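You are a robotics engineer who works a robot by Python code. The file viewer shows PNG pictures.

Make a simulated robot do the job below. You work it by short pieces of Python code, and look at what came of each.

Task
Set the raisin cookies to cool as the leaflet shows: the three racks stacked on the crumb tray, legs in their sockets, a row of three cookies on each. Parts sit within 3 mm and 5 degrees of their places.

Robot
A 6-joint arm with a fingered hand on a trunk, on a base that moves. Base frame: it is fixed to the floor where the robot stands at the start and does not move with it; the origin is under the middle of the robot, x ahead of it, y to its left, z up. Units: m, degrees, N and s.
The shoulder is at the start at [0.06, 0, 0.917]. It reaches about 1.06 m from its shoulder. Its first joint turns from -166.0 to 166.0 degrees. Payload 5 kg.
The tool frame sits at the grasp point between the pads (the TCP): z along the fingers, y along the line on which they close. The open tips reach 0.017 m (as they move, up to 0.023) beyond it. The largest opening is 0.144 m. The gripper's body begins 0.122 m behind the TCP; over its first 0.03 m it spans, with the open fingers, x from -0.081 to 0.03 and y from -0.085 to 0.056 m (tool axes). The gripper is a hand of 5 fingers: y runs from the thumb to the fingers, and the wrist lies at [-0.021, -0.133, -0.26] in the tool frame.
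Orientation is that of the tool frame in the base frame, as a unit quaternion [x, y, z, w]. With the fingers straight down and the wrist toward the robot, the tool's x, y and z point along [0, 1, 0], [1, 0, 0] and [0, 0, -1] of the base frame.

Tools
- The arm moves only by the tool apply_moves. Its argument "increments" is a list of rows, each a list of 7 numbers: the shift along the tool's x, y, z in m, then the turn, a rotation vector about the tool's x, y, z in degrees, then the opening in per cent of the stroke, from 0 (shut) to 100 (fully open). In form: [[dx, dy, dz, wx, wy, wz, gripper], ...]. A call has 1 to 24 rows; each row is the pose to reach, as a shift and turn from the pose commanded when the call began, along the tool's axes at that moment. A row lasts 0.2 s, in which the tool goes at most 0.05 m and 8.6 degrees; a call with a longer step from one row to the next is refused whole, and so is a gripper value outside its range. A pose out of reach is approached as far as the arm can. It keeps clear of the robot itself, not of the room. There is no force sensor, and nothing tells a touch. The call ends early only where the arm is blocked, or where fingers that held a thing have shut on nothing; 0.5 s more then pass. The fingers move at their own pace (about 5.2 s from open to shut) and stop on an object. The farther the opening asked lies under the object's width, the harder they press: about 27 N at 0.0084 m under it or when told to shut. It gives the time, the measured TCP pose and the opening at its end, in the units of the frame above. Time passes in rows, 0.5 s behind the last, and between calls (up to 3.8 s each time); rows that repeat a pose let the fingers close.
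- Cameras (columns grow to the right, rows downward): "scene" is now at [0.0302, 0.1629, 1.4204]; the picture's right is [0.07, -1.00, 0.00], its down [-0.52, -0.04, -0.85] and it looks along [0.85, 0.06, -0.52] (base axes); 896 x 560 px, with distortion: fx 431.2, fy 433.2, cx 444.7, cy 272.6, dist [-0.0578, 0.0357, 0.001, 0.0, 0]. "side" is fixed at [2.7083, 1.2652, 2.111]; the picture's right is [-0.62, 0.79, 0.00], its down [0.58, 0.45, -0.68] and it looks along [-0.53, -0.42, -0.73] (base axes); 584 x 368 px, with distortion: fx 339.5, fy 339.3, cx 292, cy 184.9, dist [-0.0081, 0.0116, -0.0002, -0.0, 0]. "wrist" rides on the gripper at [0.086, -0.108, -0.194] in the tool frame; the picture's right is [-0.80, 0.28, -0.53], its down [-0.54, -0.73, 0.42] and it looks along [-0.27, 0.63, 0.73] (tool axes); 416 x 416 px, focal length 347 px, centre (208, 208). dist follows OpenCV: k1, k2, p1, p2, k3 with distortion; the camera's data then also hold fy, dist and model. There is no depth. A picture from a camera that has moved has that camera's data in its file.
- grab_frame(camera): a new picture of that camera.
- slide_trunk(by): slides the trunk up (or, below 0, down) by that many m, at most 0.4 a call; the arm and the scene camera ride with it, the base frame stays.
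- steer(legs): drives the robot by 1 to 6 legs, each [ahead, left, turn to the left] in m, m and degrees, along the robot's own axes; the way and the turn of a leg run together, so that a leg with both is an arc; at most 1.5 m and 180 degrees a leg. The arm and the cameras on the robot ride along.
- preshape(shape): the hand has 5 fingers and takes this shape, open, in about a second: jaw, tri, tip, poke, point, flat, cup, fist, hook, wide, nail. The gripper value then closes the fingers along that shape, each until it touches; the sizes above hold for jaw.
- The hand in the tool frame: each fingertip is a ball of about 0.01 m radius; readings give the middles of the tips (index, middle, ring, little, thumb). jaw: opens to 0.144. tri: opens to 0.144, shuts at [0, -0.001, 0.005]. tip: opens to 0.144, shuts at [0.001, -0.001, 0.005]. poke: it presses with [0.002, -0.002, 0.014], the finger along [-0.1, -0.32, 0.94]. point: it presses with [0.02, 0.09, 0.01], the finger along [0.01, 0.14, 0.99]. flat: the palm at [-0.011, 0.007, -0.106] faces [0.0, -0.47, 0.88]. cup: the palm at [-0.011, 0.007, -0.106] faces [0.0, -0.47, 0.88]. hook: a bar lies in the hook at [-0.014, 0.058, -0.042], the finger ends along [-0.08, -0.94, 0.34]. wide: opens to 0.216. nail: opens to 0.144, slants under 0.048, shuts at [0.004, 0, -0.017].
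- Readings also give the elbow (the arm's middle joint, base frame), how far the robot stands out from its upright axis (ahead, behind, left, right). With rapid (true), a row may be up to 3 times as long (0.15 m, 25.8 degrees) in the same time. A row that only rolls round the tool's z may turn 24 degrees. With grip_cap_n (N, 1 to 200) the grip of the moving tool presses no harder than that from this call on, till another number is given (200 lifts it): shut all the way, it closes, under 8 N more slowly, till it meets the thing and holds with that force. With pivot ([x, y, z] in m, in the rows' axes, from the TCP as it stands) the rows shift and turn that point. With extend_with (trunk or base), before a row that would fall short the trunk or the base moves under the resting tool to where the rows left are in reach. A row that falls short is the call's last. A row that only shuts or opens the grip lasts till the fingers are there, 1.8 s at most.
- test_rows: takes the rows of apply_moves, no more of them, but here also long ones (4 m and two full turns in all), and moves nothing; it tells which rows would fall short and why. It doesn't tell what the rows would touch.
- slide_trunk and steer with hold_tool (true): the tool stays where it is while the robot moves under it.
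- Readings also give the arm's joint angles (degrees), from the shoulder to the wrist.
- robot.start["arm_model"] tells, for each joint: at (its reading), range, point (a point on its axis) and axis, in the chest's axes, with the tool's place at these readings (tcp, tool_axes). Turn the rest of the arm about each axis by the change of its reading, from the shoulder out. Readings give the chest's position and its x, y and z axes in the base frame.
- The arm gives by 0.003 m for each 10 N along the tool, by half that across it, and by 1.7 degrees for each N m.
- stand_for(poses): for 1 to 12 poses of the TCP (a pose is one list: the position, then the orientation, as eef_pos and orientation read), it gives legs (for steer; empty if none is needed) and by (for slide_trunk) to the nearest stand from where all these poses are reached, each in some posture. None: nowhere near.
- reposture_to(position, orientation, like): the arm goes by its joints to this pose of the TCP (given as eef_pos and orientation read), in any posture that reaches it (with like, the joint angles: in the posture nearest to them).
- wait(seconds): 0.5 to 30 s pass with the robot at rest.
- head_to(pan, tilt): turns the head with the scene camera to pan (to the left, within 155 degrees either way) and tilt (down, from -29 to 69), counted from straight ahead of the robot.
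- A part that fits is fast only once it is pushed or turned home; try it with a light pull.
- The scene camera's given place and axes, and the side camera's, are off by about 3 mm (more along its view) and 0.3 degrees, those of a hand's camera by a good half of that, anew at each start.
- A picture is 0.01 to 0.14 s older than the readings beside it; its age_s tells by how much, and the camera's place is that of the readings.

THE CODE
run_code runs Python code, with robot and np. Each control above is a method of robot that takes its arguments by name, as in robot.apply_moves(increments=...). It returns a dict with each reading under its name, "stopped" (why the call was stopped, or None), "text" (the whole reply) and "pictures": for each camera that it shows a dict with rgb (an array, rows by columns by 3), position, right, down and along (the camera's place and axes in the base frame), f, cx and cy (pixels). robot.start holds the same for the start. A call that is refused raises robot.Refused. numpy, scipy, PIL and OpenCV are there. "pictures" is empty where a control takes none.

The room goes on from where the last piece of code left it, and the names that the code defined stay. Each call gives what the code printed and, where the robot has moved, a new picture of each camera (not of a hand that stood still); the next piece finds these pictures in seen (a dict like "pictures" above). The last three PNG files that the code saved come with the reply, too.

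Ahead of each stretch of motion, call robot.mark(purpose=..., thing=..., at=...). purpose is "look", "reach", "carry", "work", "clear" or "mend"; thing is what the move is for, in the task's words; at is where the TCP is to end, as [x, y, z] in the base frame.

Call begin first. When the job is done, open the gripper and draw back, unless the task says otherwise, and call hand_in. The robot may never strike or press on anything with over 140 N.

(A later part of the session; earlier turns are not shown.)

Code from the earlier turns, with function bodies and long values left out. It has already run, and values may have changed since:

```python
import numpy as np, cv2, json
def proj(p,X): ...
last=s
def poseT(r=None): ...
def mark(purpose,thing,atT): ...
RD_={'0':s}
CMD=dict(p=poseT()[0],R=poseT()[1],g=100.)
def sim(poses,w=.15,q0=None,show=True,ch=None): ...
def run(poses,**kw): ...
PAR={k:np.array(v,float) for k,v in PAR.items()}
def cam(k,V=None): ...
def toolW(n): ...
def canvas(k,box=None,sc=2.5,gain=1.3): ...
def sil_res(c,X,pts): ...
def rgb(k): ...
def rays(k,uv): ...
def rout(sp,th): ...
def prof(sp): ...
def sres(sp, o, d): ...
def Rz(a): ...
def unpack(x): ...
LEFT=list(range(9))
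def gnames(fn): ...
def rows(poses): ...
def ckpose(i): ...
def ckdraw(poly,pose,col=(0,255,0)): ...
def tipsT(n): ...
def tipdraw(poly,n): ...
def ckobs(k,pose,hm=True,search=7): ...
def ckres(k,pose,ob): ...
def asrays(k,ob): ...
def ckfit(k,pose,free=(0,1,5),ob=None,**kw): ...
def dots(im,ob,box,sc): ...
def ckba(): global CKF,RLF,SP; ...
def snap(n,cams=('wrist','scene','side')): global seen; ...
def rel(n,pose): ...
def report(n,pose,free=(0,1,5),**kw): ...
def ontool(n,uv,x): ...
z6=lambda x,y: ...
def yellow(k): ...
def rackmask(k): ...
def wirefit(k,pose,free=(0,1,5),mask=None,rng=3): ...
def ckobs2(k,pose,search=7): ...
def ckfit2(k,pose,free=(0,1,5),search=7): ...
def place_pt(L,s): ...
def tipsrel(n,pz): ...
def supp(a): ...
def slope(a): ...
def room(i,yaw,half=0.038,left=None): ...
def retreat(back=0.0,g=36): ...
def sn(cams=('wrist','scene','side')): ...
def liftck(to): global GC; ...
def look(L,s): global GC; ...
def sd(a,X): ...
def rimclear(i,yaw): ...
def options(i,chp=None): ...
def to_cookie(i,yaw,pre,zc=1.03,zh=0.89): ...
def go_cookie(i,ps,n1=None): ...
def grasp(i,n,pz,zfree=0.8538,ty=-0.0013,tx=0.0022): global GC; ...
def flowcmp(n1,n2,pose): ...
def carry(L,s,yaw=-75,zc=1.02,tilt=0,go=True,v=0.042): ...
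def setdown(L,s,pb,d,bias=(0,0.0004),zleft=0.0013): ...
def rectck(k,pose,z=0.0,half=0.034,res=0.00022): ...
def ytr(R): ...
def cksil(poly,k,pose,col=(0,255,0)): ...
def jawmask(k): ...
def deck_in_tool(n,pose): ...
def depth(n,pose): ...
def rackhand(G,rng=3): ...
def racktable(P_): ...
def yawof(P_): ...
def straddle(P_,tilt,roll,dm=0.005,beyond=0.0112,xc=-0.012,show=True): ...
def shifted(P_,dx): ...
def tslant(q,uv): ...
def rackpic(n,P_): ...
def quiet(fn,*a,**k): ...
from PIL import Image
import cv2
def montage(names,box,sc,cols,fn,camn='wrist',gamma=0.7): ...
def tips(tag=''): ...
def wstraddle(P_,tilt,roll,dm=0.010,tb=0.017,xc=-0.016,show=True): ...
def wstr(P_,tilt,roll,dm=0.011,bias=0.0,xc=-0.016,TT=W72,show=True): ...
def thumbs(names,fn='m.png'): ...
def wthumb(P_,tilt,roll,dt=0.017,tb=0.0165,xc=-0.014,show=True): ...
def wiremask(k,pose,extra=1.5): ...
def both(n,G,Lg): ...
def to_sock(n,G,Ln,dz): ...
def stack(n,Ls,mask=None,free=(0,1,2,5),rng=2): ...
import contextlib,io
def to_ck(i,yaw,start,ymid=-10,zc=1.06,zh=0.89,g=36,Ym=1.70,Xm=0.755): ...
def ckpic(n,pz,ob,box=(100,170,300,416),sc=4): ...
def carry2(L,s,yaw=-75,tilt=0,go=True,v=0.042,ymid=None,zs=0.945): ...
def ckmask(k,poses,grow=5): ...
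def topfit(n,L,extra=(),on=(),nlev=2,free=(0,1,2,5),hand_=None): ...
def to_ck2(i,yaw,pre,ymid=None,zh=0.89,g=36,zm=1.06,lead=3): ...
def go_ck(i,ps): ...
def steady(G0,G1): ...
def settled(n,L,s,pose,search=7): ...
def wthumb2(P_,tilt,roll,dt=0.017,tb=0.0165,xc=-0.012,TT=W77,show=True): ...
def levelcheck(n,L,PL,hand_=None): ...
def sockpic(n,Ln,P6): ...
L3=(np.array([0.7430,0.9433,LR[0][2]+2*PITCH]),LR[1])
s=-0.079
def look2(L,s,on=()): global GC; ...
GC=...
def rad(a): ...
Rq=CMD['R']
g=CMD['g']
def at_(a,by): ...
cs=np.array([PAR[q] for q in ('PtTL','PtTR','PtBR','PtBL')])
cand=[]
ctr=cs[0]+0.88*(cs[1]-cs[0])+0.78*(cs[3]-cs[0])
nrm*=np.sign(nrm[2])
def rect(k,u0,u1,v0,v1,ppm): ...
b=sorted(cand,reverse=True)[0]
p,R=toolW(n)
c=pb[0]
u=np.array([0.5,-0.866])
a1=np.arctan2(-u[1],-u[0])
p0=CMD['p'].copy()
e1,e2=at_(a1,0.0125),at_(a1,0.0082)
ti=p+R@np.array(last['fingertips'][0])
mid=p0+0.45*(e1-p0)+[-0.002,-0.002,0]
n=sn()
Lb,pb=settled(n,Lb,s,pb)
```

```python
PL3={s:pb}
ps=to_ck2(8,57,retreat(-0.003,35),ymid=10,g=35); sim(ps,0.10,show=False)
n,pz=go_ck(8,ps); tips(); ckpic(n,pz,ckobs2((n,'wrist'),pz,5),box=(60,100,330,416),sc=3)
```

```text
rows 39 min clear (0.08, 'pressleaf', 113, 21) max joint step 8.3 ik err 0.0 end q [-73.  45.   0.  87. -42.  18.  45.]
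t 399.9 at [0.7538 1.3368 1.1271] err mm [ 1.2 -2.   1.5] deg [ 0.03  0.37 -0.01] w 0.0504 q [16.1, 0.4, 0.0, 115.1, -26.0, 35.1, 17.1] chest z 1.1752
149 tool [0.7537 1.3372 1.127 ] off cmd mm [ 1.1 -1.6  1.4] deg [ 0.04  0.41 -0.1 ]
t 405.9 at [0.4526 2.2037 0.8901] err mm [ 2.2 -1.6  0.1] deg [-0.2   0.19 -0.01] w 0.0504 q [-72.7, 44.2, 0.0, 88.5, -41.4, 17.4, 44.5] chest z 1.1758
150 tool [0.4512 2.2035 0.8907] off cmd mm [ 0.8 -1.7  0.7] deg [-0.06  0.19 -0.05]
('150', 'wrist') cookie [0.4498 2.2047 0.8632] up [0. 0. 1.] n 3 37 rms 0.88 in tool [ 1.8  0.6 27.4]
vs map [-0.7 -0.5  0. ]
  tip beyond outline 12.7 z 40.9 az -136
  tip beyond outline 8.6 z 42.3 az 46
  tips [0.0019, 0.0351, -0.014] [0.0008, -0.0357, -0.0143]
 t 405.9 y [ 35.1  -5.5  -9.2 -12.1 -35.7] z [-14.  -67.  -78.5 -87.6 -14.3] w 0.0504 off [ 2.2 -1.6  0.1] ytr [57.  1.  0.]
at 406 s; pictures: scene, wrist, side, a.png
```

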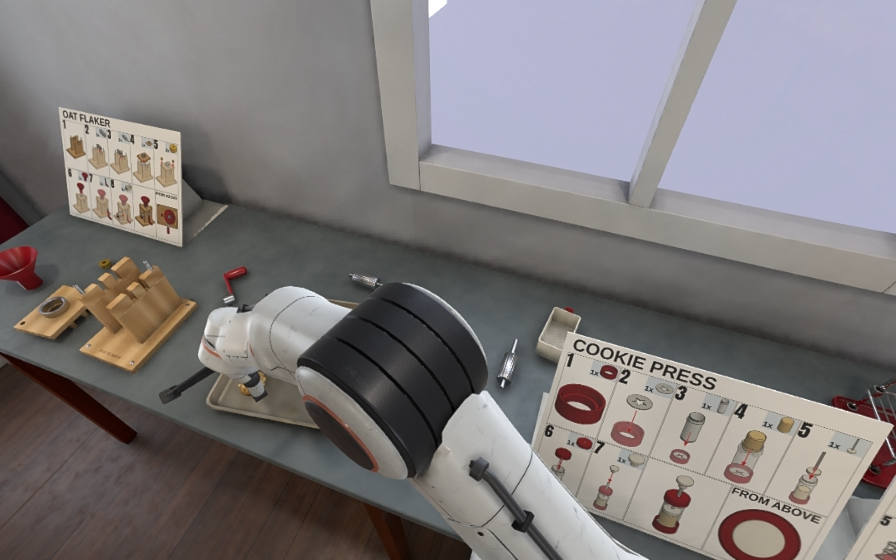

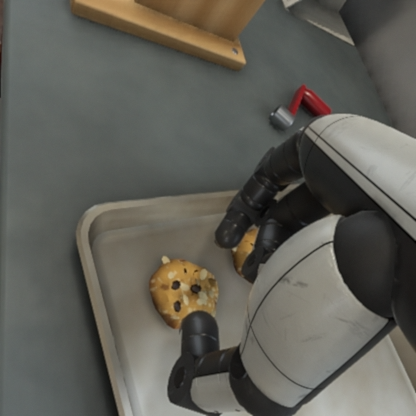

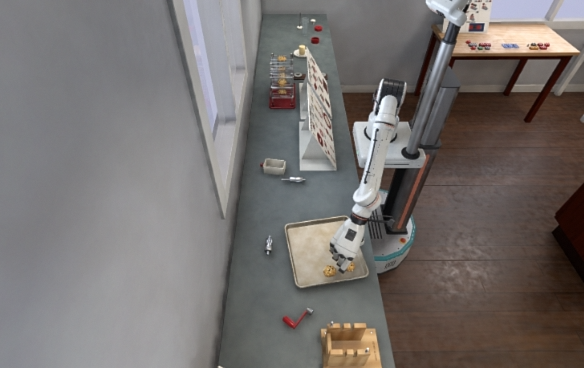

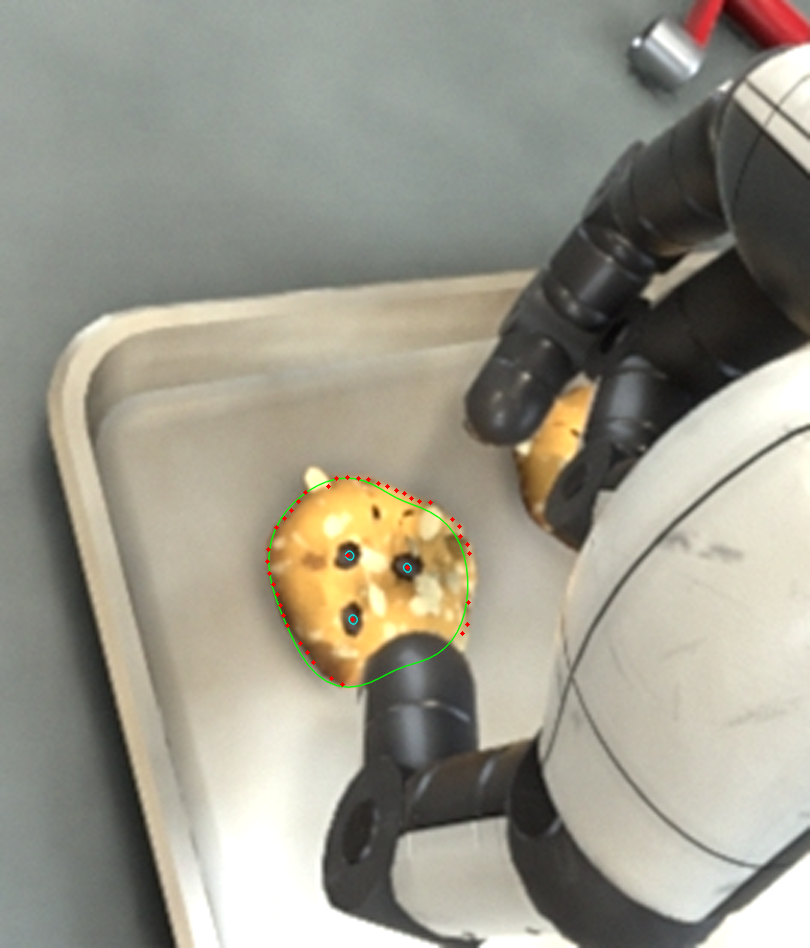

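```python
CMD['g']=37.2
n,pz=grasp(8,n,pz,zfree=0.8545,tx=0.003,ty=0.0028); tips()
im,poly=canvas((n,'wrist'),(100,170,300,416),3,1.8); ckdraw(poly,pz); Image.fromarray(im).save('b.png')
s=0.0; G0=GC
if 0.036<last['grip_width']<0.047 and np.linalg.norm(GC[0][:2]-[0.0025,0.0005])<0.0045 and GC[0][2]<-0.003:
    n,pz=liftck(place_pt(L3,s)); tips(); print(steady(G0,GC))
```

```text
shift [-0.5181 -2.8521] zoff 0.38225421688897754
t 408.6 at [0.4516 2.2034 0.8582] err mm [1.7 1.  4. ] deg [ 0.25  0.26 -0.1 ] w 0.0411 q [-72.8, 47.4, 0.0, 88.2, -49.4, 14.6, 54.4] chest z 1.1758
151 tool [0.4515 2.2032 0.8577] off cmd mm [1.6 0.8 3.5] deg [ 0.24  0.19 -0.13]
('151', 'wrist') cookie [0.4507 2.205  0.8632] up [0. 0. 1.] n 3 26 rms 0.94 in tool [ 1.7  1.  -5.5]
  tip beyond outline 6.6 z 12.0 az -131
  tip beyond outline 7.1 z 11.4 az 45
  tips [0.0037, 0.0297, -0.0178] [0.0021, -0.0333, -0.0166]
 t 408.6 y [ 29.7  -5.6 -10.   -9.5 -33.3] z [-17.8 -78.7 -88.8 -96.  -16.6] w 0.0411 off [1.7 1.  4. ] ytr [56.9  0.6  0.4]
t 409.7 at [0.4518 2.201  0.8723] err mm [ 1.8 -1.4  0.6] deg [-0.09  0.2  -0.09] w 0.0404 q [-72.7, 45.8, 0.0, 88.6, -45.5, 15.8, 49.5] chest z 1.1758
152 tool [0.4516 2.2005 0.872 ] off cmd mm [ 1.7 -1.9  0.2] deg [-0.15  0.17 -0.01]
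('152', 'wrist') cookie [0.4507 2.2022 0.8775] up [-0.028  0.02   0.999] n 3 26 rms 0.62 in tool [ 1.7  0.9 -5.5]
  tip beyond outline 7.0 z 10.2 az -132
  tip beyond outline 6.9 z 11.6 az 46
  tips [0.0031, 0.03, -0.0161] [0.0021, -0.0333, -0.0166]
moved in hand [ 0.  -0.2  0. ] [-0.2 -1.7 -0. ]
 t 409.7 y [ 30.   -4.2  -7.7  -8.2 -33.3] z [-16.1 -80.3 -90.7 -98.8 -16.6] w 0.0404 off [ 1.8 -1.4  0.6] ytr [56.9  0.9  0.1]
True
at 410 s; pictures: scene, wrist, side, b.png, a.png
```

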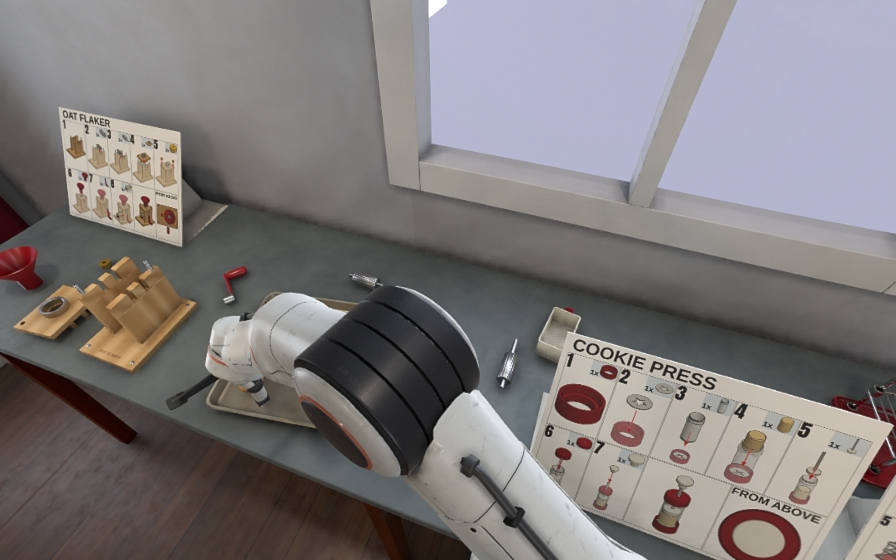

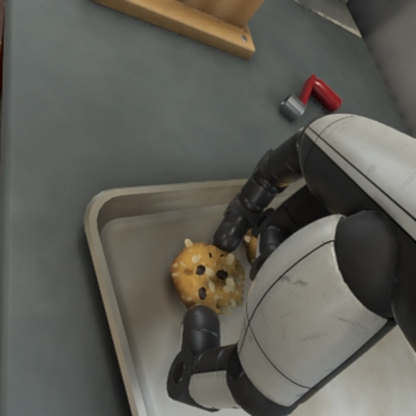

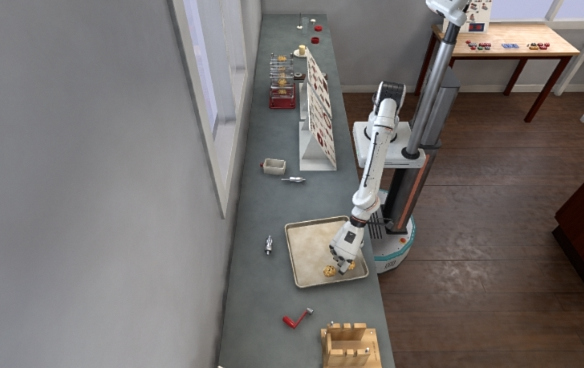

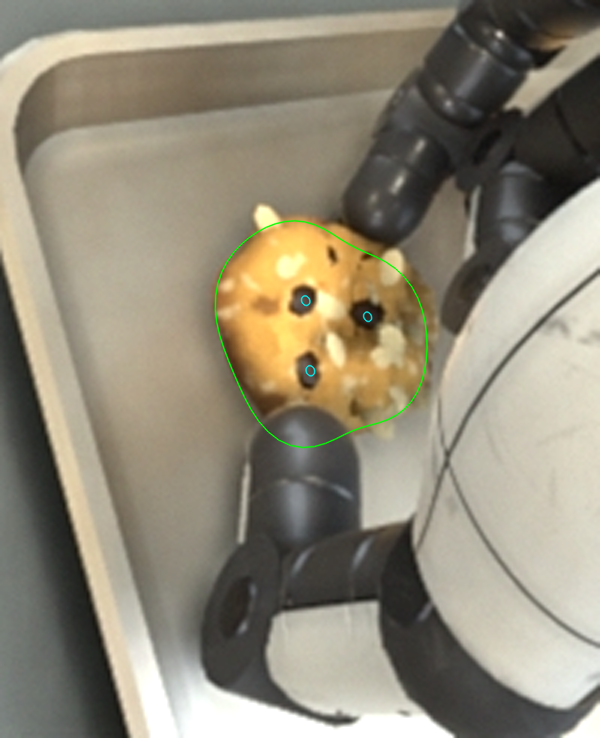

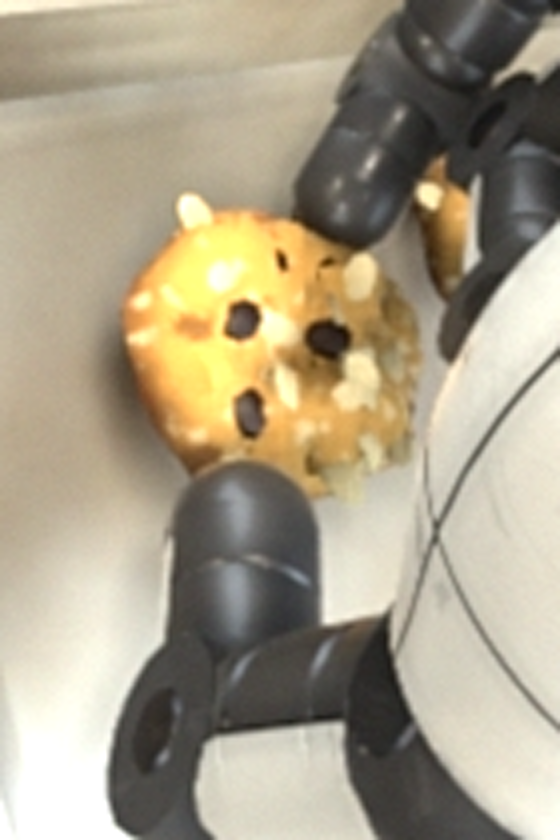

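```python
def minclear(ps,w=0.10):
    buf=io.StringIO()
    with contextlib.redirect_stdout(buf): sim(ps,w,show=False)
    t=buf.getvalue(); return float(t.split('min clear (')[1].split(',')[0]),float(t.split('max joint step')[1].split()[0])
ps=carry2(L3,s,go=False) if False else None
with contextlib.redirect_stdout(io.StringIO()): ps=carry2(L3,s,go=False)
mc=minclear(ps); print(mc); assert mc[0]>0.04 and mc[1]<15
LEFT.remove(8); carry2(L3,s); Lb,pb,d=look2(L3,s,on=[-0.079])
```

```text
(0.076, 6.2)
rows 37 min clear (0.076, 'pressleaf', 113, 17) max joint step 6.2 ik err 0.0 end q [ 43.  36.   0.  72. -41.  49.  35.]
t 419.4 at [0.7392 0.9413 1.0865] err mm [-0.4 -1.9  0.5] deg [-0.09  0.35  0.08] w 0.0393 q [43.2, 35.6, 0.0, 72.9, -41.3, 49.4, 34.8] chest z 1.1768
153 tool [0.7393 0.941  1.087 ] off cmd mm [-0.4 -2.2  1. ] deg [-0.27  0.22 -0.06]
('153', 'wrist') cookie [0.7418 0.9407 1.0925] up [ 0.026 -0.011  1.   ] n 3 18 rms 0.94 in tool [ 2.4  1.  -5.5]
up in tool [ 0.017  0.021 -1.   ]
('153', 'wrist') wirefit [ 1.24 -0.68 -0.34] score 0.836 616
    [0.7442 0.9428 1.0092] 0.07 cookie - place [-2.4 -1.7 15. ]
('153', 'wrist') wirefit [ 1.49 -0.21  1.03] score 0.894 616
    [0.7445 0.9431 1.0102] 0.41 cookie - place [-2.7 -1.9 14. ]
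('153', 'wrist') wirefit [ 1.56 -0.84  0.32] score 0.843 485
    [0.7446 0.9423 1.0092] 0.73 cookie - place [-2.8 -1.1 15. ]
('153', 'wrist') wirefit [ 0.56 -0.19  1.06 -0.06] score 0.936 485
    [0.7436 0.9431 1.0102] 0.35 cookie - place [-1.8 -2.  13.9]
d [-2.5 -1.8 14.5]
  tip beyond outline 6.4 z 10.3 az -134
  tip beyond outline 6.5 z 12.1 az 46
  tips [0.0023, 0.03, -0.0152] [0.0028, -0.0323, -0.0183]
at 419 s; pictures: scene, wrist, side, a.png
```

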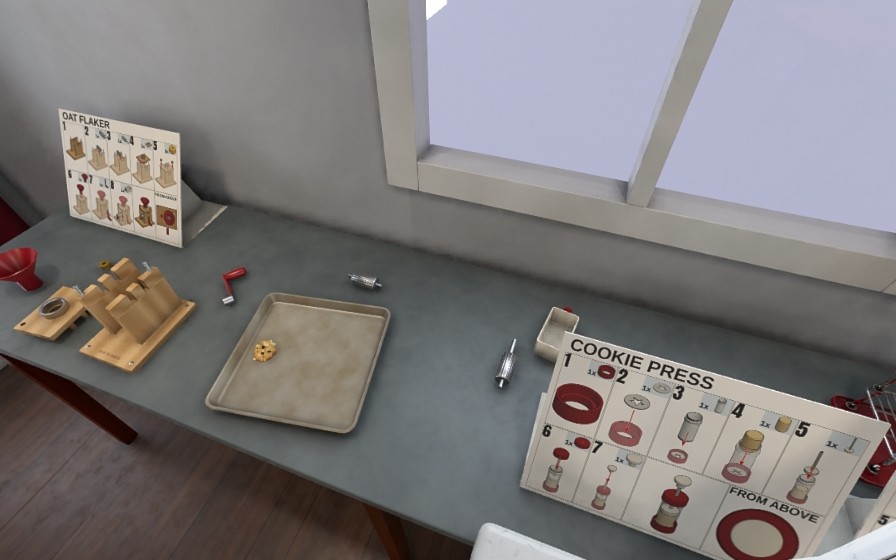

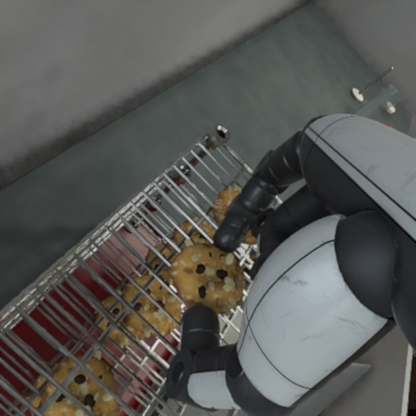

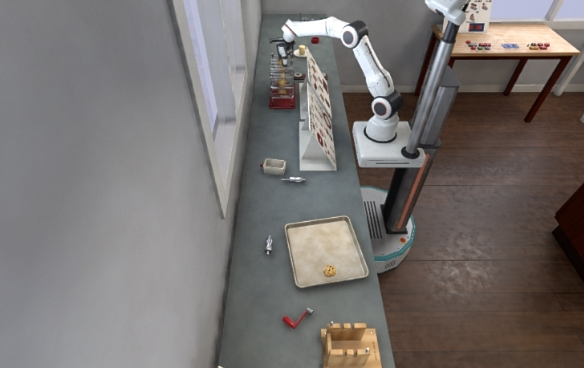

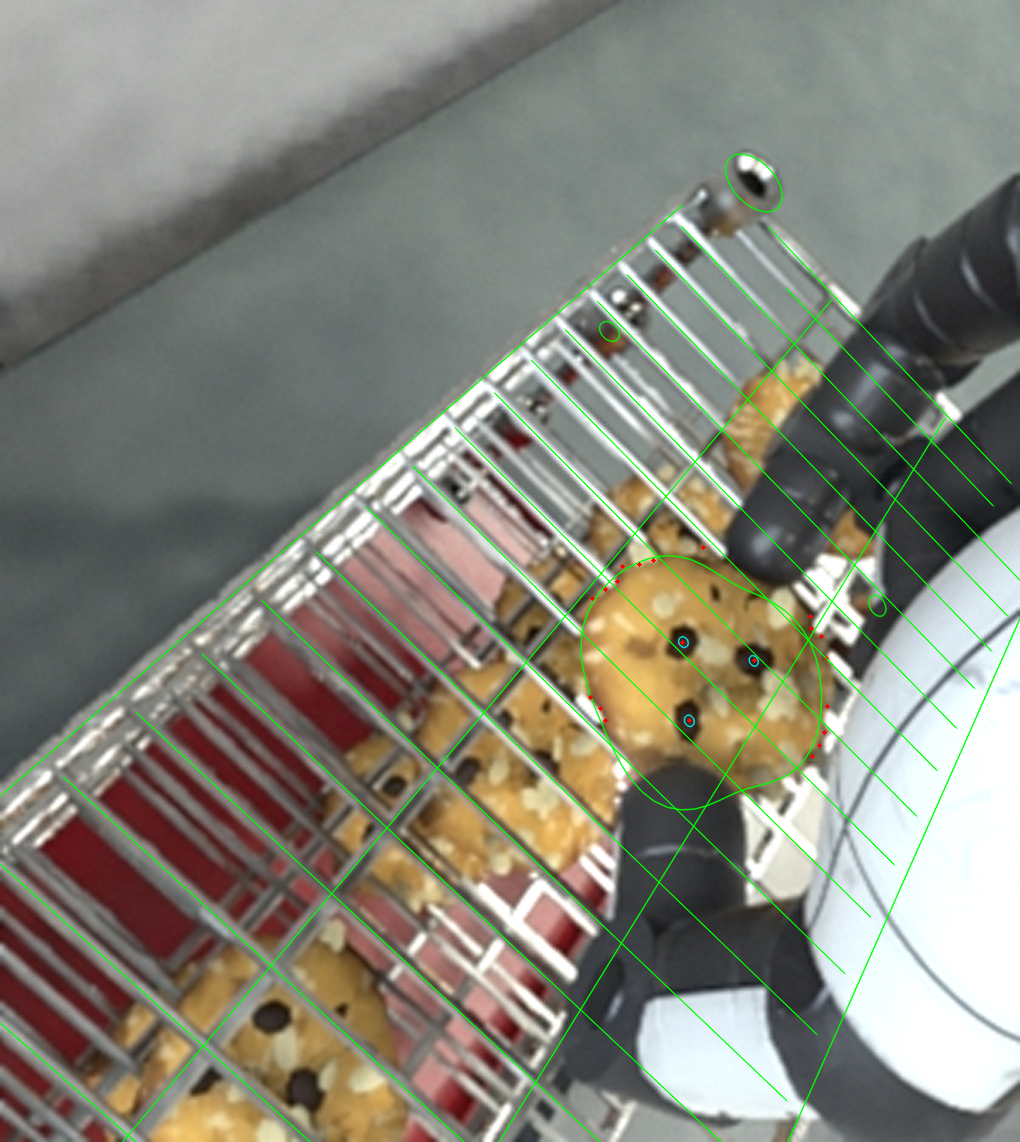

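```python
p_=CMD['p'].copy(); m=np.array([0.0014,0.0010,-0.0113])
run([(p_+m*[0.8,0.8,0.6],CMD['R'],0),(p_+m,CMD['R'],0)])
Lb,pb,d=look2(L3,s,on=[-0.079])
```

```text
t 420.0 at [0.7419 0.9418 1.0756] err mm [ 0.8 -2.4  0.9] deg [-0.09  0.35  0.08] w 0.0398 q [43.0, 36.3, 0.0, 73.4, -41.6, 48.3, 36.1] chest z 1.1768
154 tool [0.7407 0.9426 1.0746] off cmd mm [-0.4 -1.6 -0. ] deg [-0.16  0.33 -0.01]
('154', 'wrist') cookie [0.7432 0.9424 1.0801] up [ 0.039 -0.02   0.999] n 3 15 rms 1.04 in tool [ 2.3  0.8 -5.5]
up in tool [ 0.026  0.031 -0.999]
('154', 'wrist') wirefit [ 2.22  0.55 -0.12] score 0.913 566
    [0.7452 0.9439 1.0092] 0.29 cookie - place [-2.  -1.   2.7]
('154', 'wrist') wirefit [ 2.37  0.49 -0.06] score 0.912 566
    [0.7454 0.9438 1.0091] 0.41 cookie - place [-2.2 -0.9  2.7]
('154', 'wrist') wirefit [ 2.37  0.49 -0.04] score 0.959 461
    [0.7454 0.9438 1.0092] 0.37 cookie - place [-2.2 -0.9  2.7]
('154', 'wrist') wirefit [ 2.35  0.47 -0.04 -0.05] score 0.959 461
    [0.7453 0.9438 1.0091] 0.36 cookie - place [-2.2 -0.9  2.7]
d [-2.2 -0.9  2.7]
  tip beyond outline 6.6 z 11.5 az -135
  tip beyond outline 6.4 z 11.8 az 46
  tips [0.0018, 0.0301, -0.0161] [0.0028, -0.0323, -0.0183]
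at 420 s; pictures: scene, wrist, side, a.png
```

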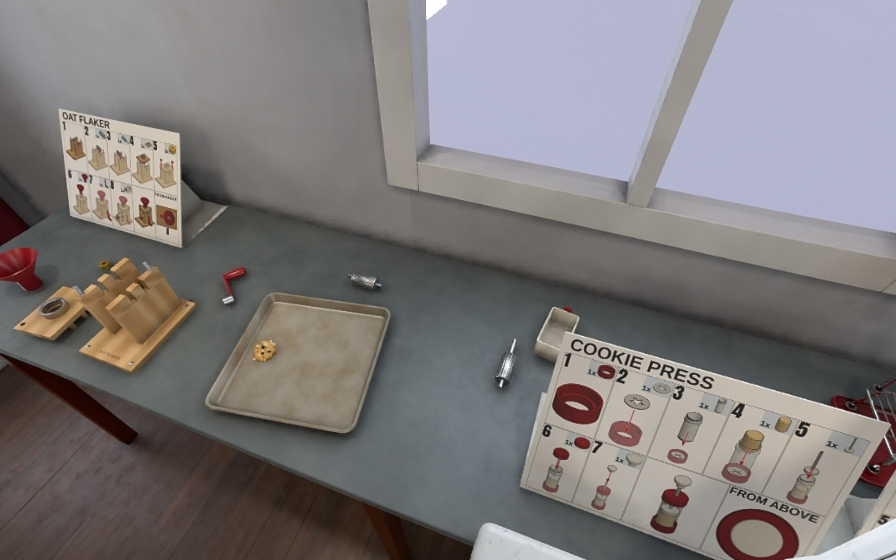

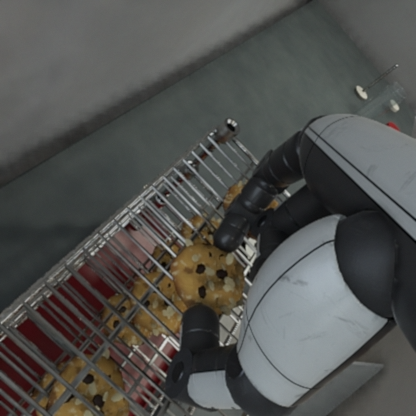

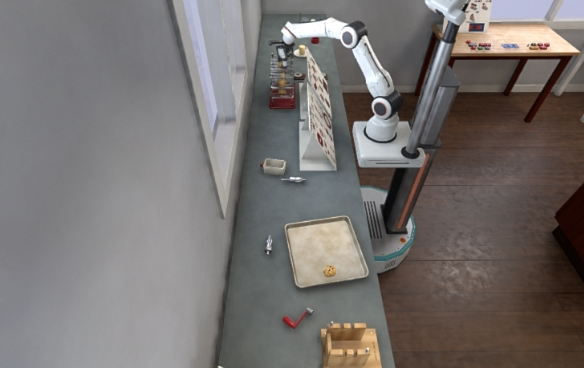

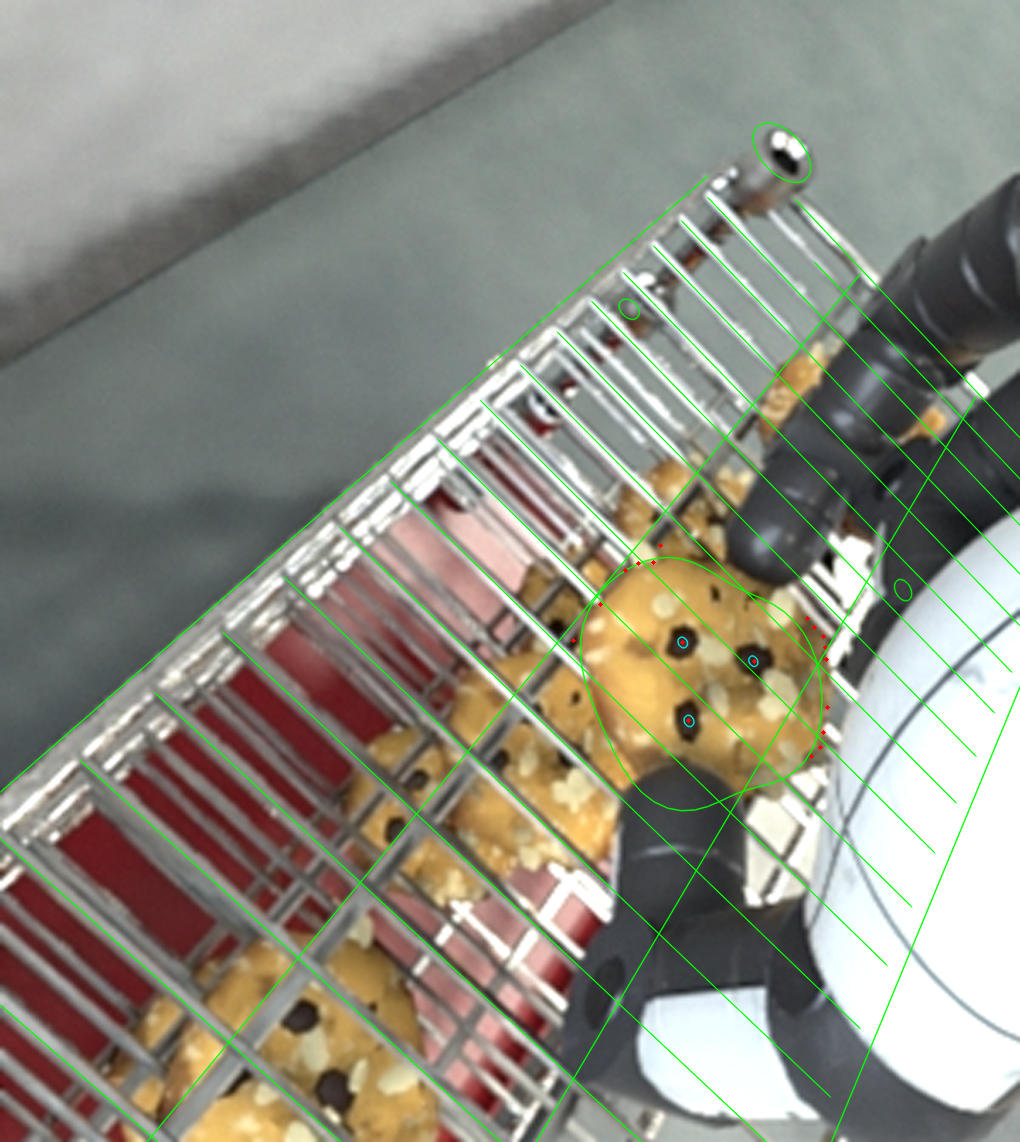

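```python
def finish(L,s,pb,m):
    p_=CMD['p']+m; run([(p_,CMD['R'],0)])
    mark('clear','raisin cookie',p_+[0,0,0.06])
    tp=np.array(last['fingertips']); g=((tp[0,1]-tp[4,1])+0.0085-0.021)/0.1445*100; print('open to',g)
    run([(p_,CMD['R'],g)])
    n=sn(); L,pb=settled(n,L,s,pb); tipsrel(n,pb); return L,pb
Lb,pb=finish(L3,s,pb,np.array([0.0010,0.0008,-0.0015])); tips()
```

```text
t 420.5 at [0.7422 0.9443 1.074 ] err mm [ 0.1 -0.7  0.8] deg [-0.09  0.35  0.08] w 0.0401 q [42.8, 36.2, 0.0, 73.8, -41.9, 48.1, 36.7] chest z 1.1768
open to 35.08650519031143
t 421.8 at [0.7423 0.9446 1.0751] err mm [ 0.2 -0.4  1.9] deg [-0.19  0.29  0.08] w 0.0499 q [42.9, 36.1, 0.0, 73.8, -41.9, 48.1, 36.6] chest z 1.1769
155 tool [0.7422 0.9443 1.0758] off cmd mm [ 0.1 -0.7  2.6] deg [-0.16  0.25  0.01]
('155', 'wrist') wirefit [ 1.14 -0.68  0.11] score 0.873 440
('155', 'wrist') wirefit [-0.8   0.64  1.06] score 0.952 452
('155', 'wrist') cookie [0.7445 0.9444 1.0785] up [0. 0. 1.] n 3 17 rms 1.40 in tool [ 2.2  0.5 -2.8]
cookie - place [1.1 1.7 0. ] [0.7434 0.9432 1.0102] 0.52
('155', 'wrist') cookie [0.7442 0.9437 1.0775] up [0. 0. 1.] n 3 18 rms 1.37 in tool [ 1.8  1.2 -1.7]
cookie - place [-0.   1.6  0. ] [0.7441 0.9425 1.0092] 0.52
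  tip beyond outline 11.5 z 12.4 az -131
  tip beyond outline 12.1 z 13.7 az 47
  tips [0.0023, 0.0349, -0.0141] [0.0023, -0.0379, -0.0155]
 t 421.8 y [ 34.9  -5.9  -8.1 -12.  -37.9] z [-14.1 -70.7 -83.  -91.1 -15.5] w 0.0499 off [ 0.2 -0.4  1.9] ytr [-74.9  -0.1  -0.3]
at 422 s; pictures: scene, wrist, side, a.png
```

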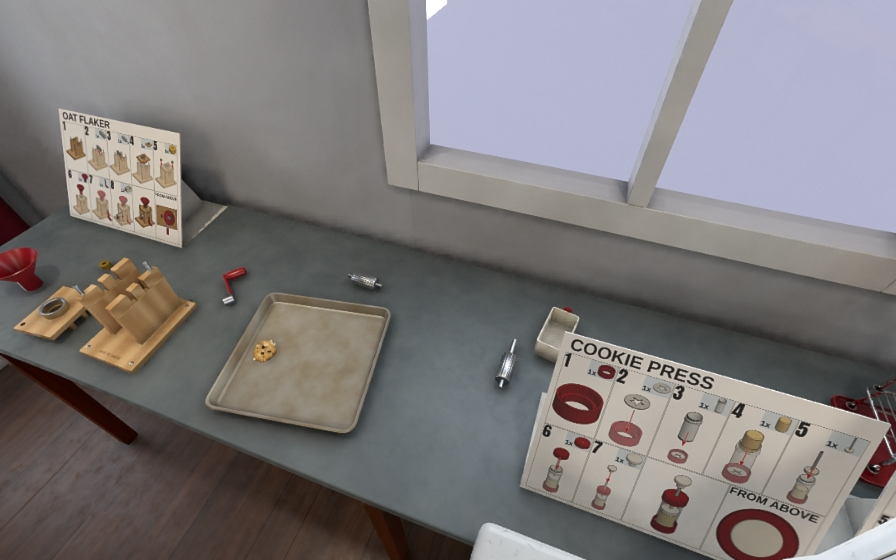

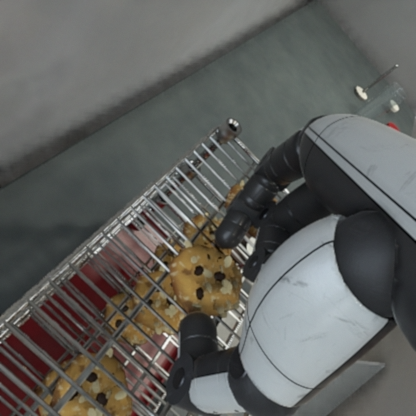

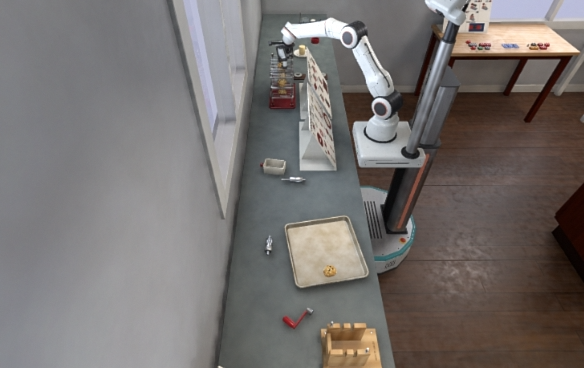

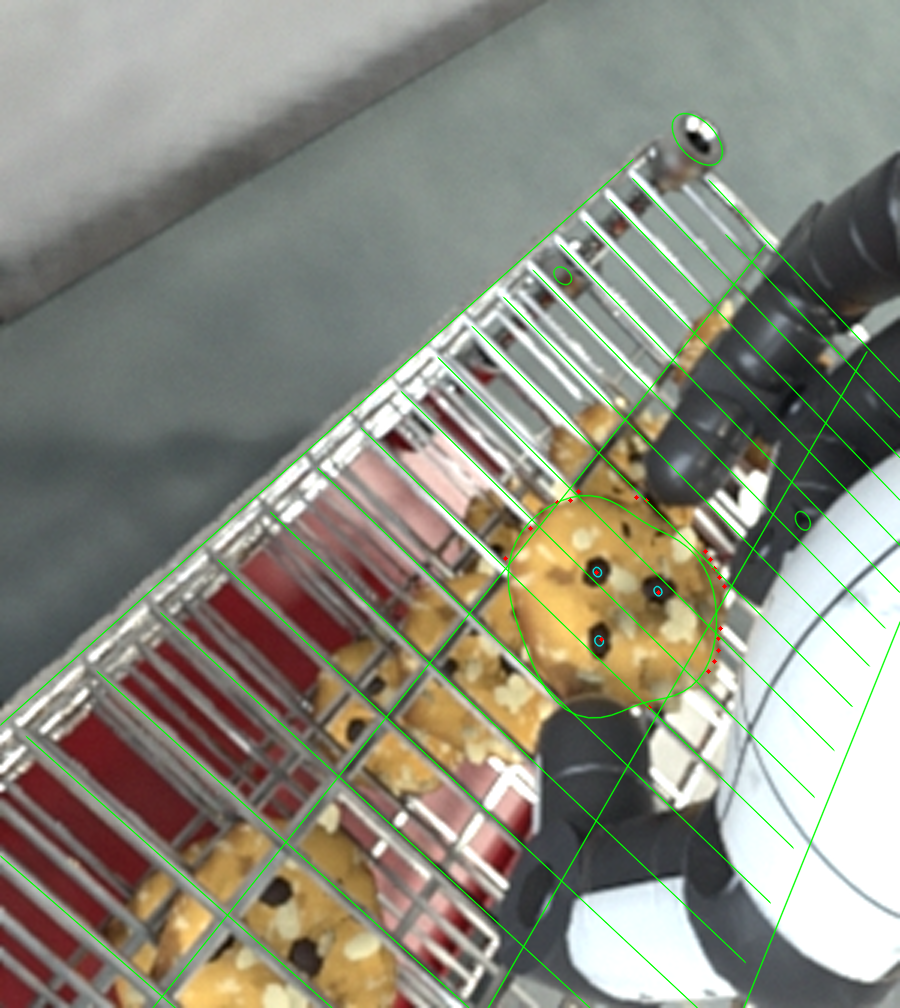

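```python
p0=CMD['p'].copy(); mark('carry','raisin cookie',p0+[0,-0.0062,0.001])
run([(p0+[0.0003,-0.004,0.001],CMD['R'],CMD['g']),(p0+[0.0003,-0.0062,0.001],CMD['R'],CMD['g'])]); tips()
n=sn(); Lb,pb=settled(n,L3,s,pb); tipsrel(n,pb)
for yaw in (-10,-6):
    ps=to_ck2(7,yaw,retreat(-0.003,37),g=37,lead=0); sim(ps,0.10,show=False)
```

```text
t 422.7 at [0.7439 0.9377 1.0751] err mm [ 1.5 -1.1  0.9] deg [-0.19  0.29  0.08] w 0.0504 q [43.2, 37.1, 0.0, 72.1, -41.5, 48.6, 35.6] chest z 1.1769
 t 422.7 y [ 35.6  -5.9  -9.1 -11.6 -37.1] z [-14.1 -70.7 -81.5 -90.2 -15.8] w 0.0504 off [ 1.5 -1.1  0.9] ytr [-74.9  -0.1  -0.3]
156 tool [0.7428 0.938  1.0758] off cmd mm [ 0.4 -0.8  1.7] deg [-0.13  0.28 -0.11]
('156', 'wrist') wirefit [ 0.29  0.17 -0.41] score 1.030 458
('156', 'wrist') wirefit [0.02 0.19 0.36] score 1.068 450
('156', 'wrist') cookie [0.7449 0.9413 1.0778] up [0. 0. 1.] n 3 15 rms 1.28 in tool [ 2.8 -2.6 -2. ]
cookie - place [ 1.6 -2.2  0. ] [0.7433 0.9439 1.0095] -0.0
('156', 'wrist') cookie [0.7448 0.9411 1.0775] up [0. 0. 1.] n 3 16 rms 1.30 in tool [ 2.7 -2.4 -1.7]
cookie - place [ 1.5 -2.2  0. ] [0.7433 0.9437 1.0092] -0.0
  tip beyond outline 15.7 z 12.5 az -135
  tip beyond outline 7.8 z 14.1 az 48
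  tips [0.0015, 0.0356, -0.0141] [0.0022, -0.0371, -0.0158]
rows 37 min clear (0.09, 'towerleaf', 156, 0) max joint step 9.1 ik err 0.0 end q [-77.  71.   0.  38. -63.  86.  74.]
rows 37 min clear (0.09, 'towerleaf', 156, 0) max joint step 8.4 ik err 0.0 end q [-76.  69.   0.  44. -62.  80.  75.]
at 423 s; pictures: scene, wrist, side, a.png
```

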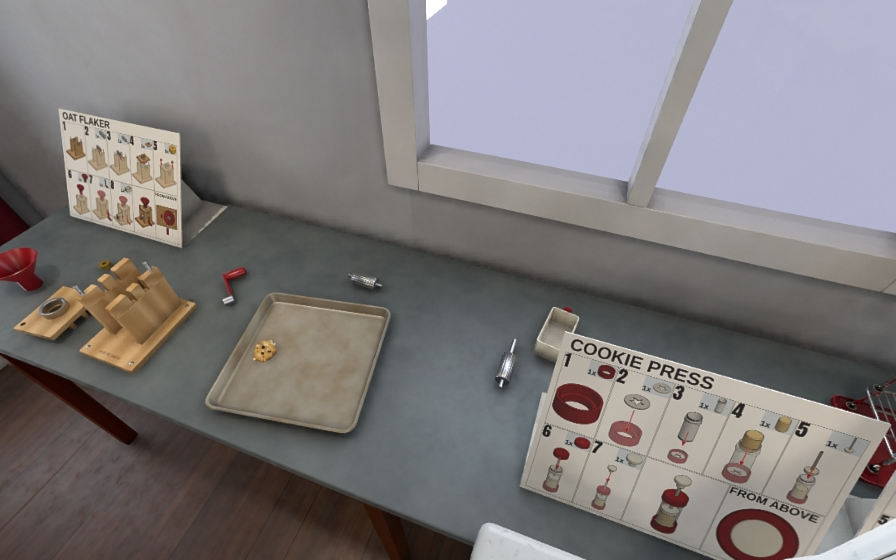

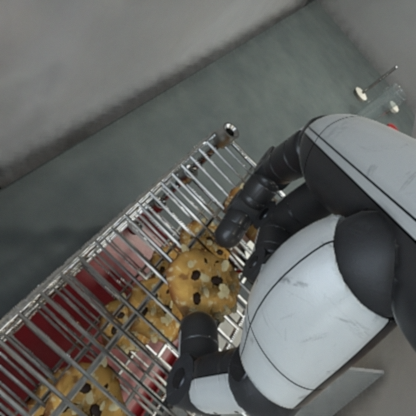

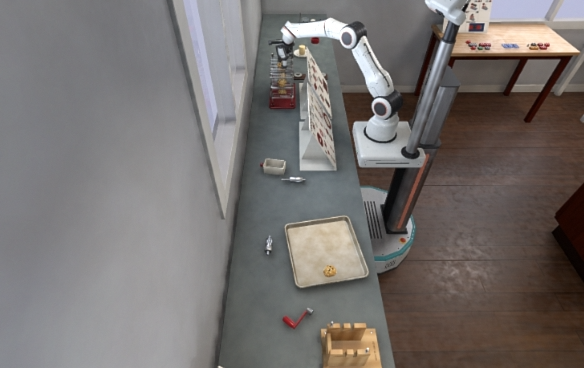

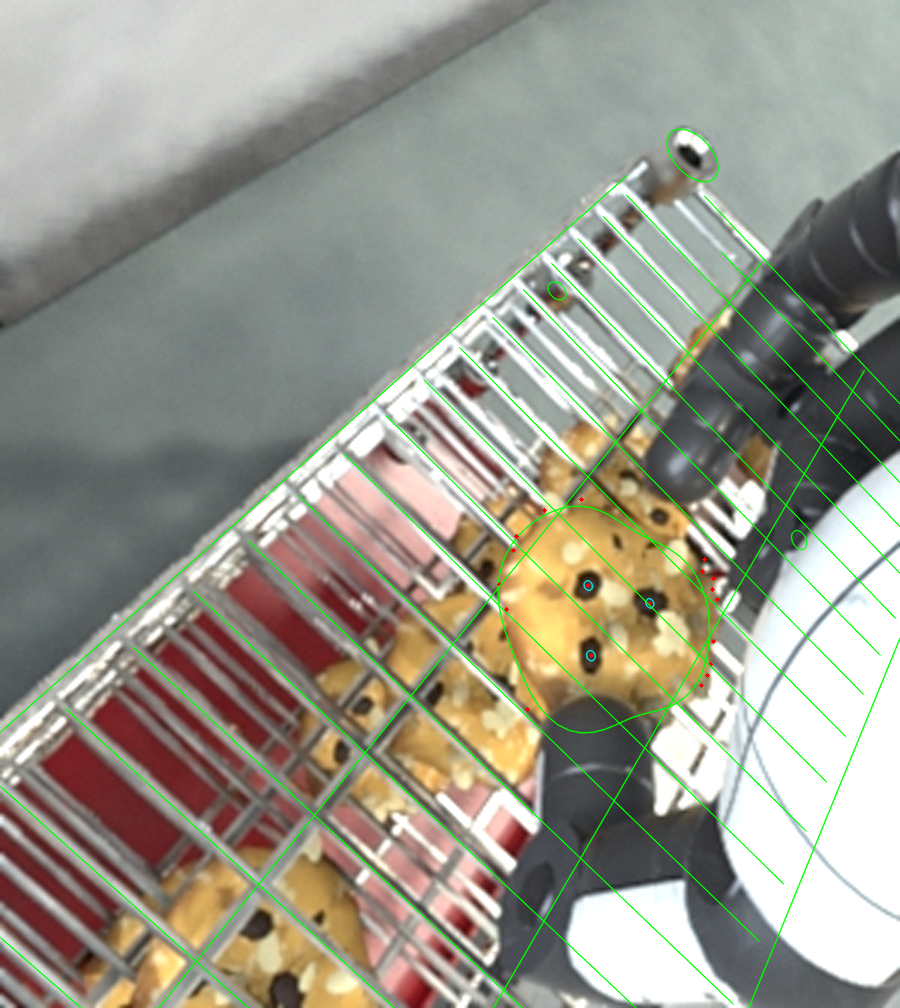

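```python
import inspect
s=0.0
n=sn(); Lb,pb=settled(n,L3,s,pb); tipsrel(n,pb)
print(CMD, last['grip_width'], poseT())
print(tipsT(n))
```

```text
157 tool [0.7428 0.938  1.0758] off cmd mm [ 0.4 -0.8  1.7] deg [-0.13  0.28 -0.1 ]
('157', 'wrist') wirefit [ 0.3   0.17 -0.41] score 0.990 455
('157', 'wrist') wirefit [0.02 0.21 0.38] score 1.023 449
('157', 'wrist') cookie [0.7449 0.9413 1.0779] up [0. 0. 1.] n 3 16 rms 1.30 in tool [ 2.9 -2.6 -2.1]
cookie - place [ 1.6 -2.2  0. ] [0.7433 0.944  1.0096] -0.0
('157', 'wrist') cookie [0.7448 0.9411 1.0775] up [0. 0. 1.] n 3 16 rms 1.30 in tool [ 2.7 -2.4 -1.7]
cookie - place [ 1.5 -2.2  0. ] [0.7433 0.9437 1.0092] -0.0
  tip beyond outline 15.7 z 12.5 az -135
  tip beyond outline 7.7 z 14.1 az 48
  tips [0.0015, 0.0356, -0.0141] [0.0022, -0.0371, -0.0158]
{'p': array([0.7424, 0.9388, 1.0742]), 'R': array([[ 0.9659,  0.2588,  0.    ],
       [ 0.2588, -0.9659,  0.    ],
       [ 0.    ,  0.    , -1.    ]]), 'g': np.float64(35.08650519031143)} 0.0504 (array([0.7439, 0.9377, 1.0751]), array([[ 0.9656,  0.2601, -0.005 ],
       [ 0.2601, -0.9656, -0.0033],
       [-0.0057,  0.0019, -1.    ]]))
[[0.7535 0.904  1.0899]
 [0.7297 0.9407 1.1466]
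 [0.7355 0.9745 1.0916]]
at 423 s; pictures: a.png
```

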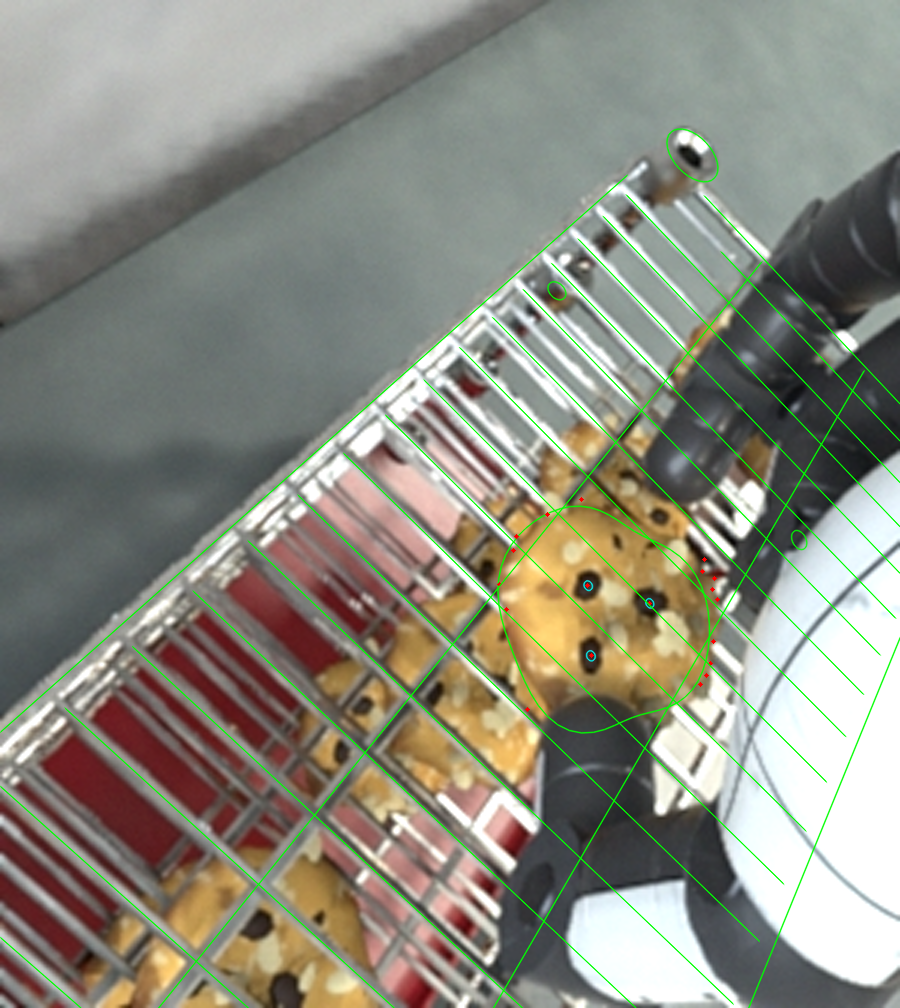

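```python
p0=CMD['p'].copy(); u=np.array([-0.26,0.966,0])
mark('mend','raisin cookie',p0+u*0.009)
run([(p0+u*0.004,CMD['R'],CMD['g']),(p0+u*0.0065,CMD['R'],CMD['g']),(p0+u*0.0072,CMD['R'],CMD['g'])])
n=sn(); Lb,pb=settled(n,L3,s,pb); tipsrel(n,pb)
```

```text
t 423.8 at [0.7415 0.9448 1.0765] err mm [ 0.9 -1.   2.3] deg [-0.28  0.22 -0.03] w 0.0507 q [42.8, 35.9, 0.0, 74.1, -42.1, 47.9, 37.0] chest z 1.1769
158 tool [0.7416 0.9448 1.0751] off cmd mm [ 1.1 -1.   1. ] deg [-0.29  0.21 -0.02]
('158', 'wrist') wirefit [ 1.62 -0.01  0.49] score 0.958 442
('158', 'wrist') wirefit [ 0.14  0.   -0.01] score 0.930 469
('158', 'wrist') cookie [0.7455 0.9411 1.0775] up [0. 0. 1.] n 3 19 rms 1.44 in tool [ 2.8  4.5 -2.4]
cookie - place [ 0.7 -1.4  0. ] [0.7448 0.9429 1.0092] 0.9
('158', 'wrist') cookie [0.7455 0.9411 1.0775] up [0. 0. 1.] n 3 19 rms 1.44 in tool [ 2.8  4.5 -2.4]
cookie - place [ 0.8 -1.4  0. ] [0.7447 0.9429 1.0092] 0.9
  tip beyond outline 8.3 z 11.8 az -136
  tip beyond outline 15.5 z 12.4 az 49
  tips [0.0006, 0.0352, -0.014] [0.0019, -0.0378, -0.0149]
at 424 s; pictures: scene, wrist, side, a.png
```

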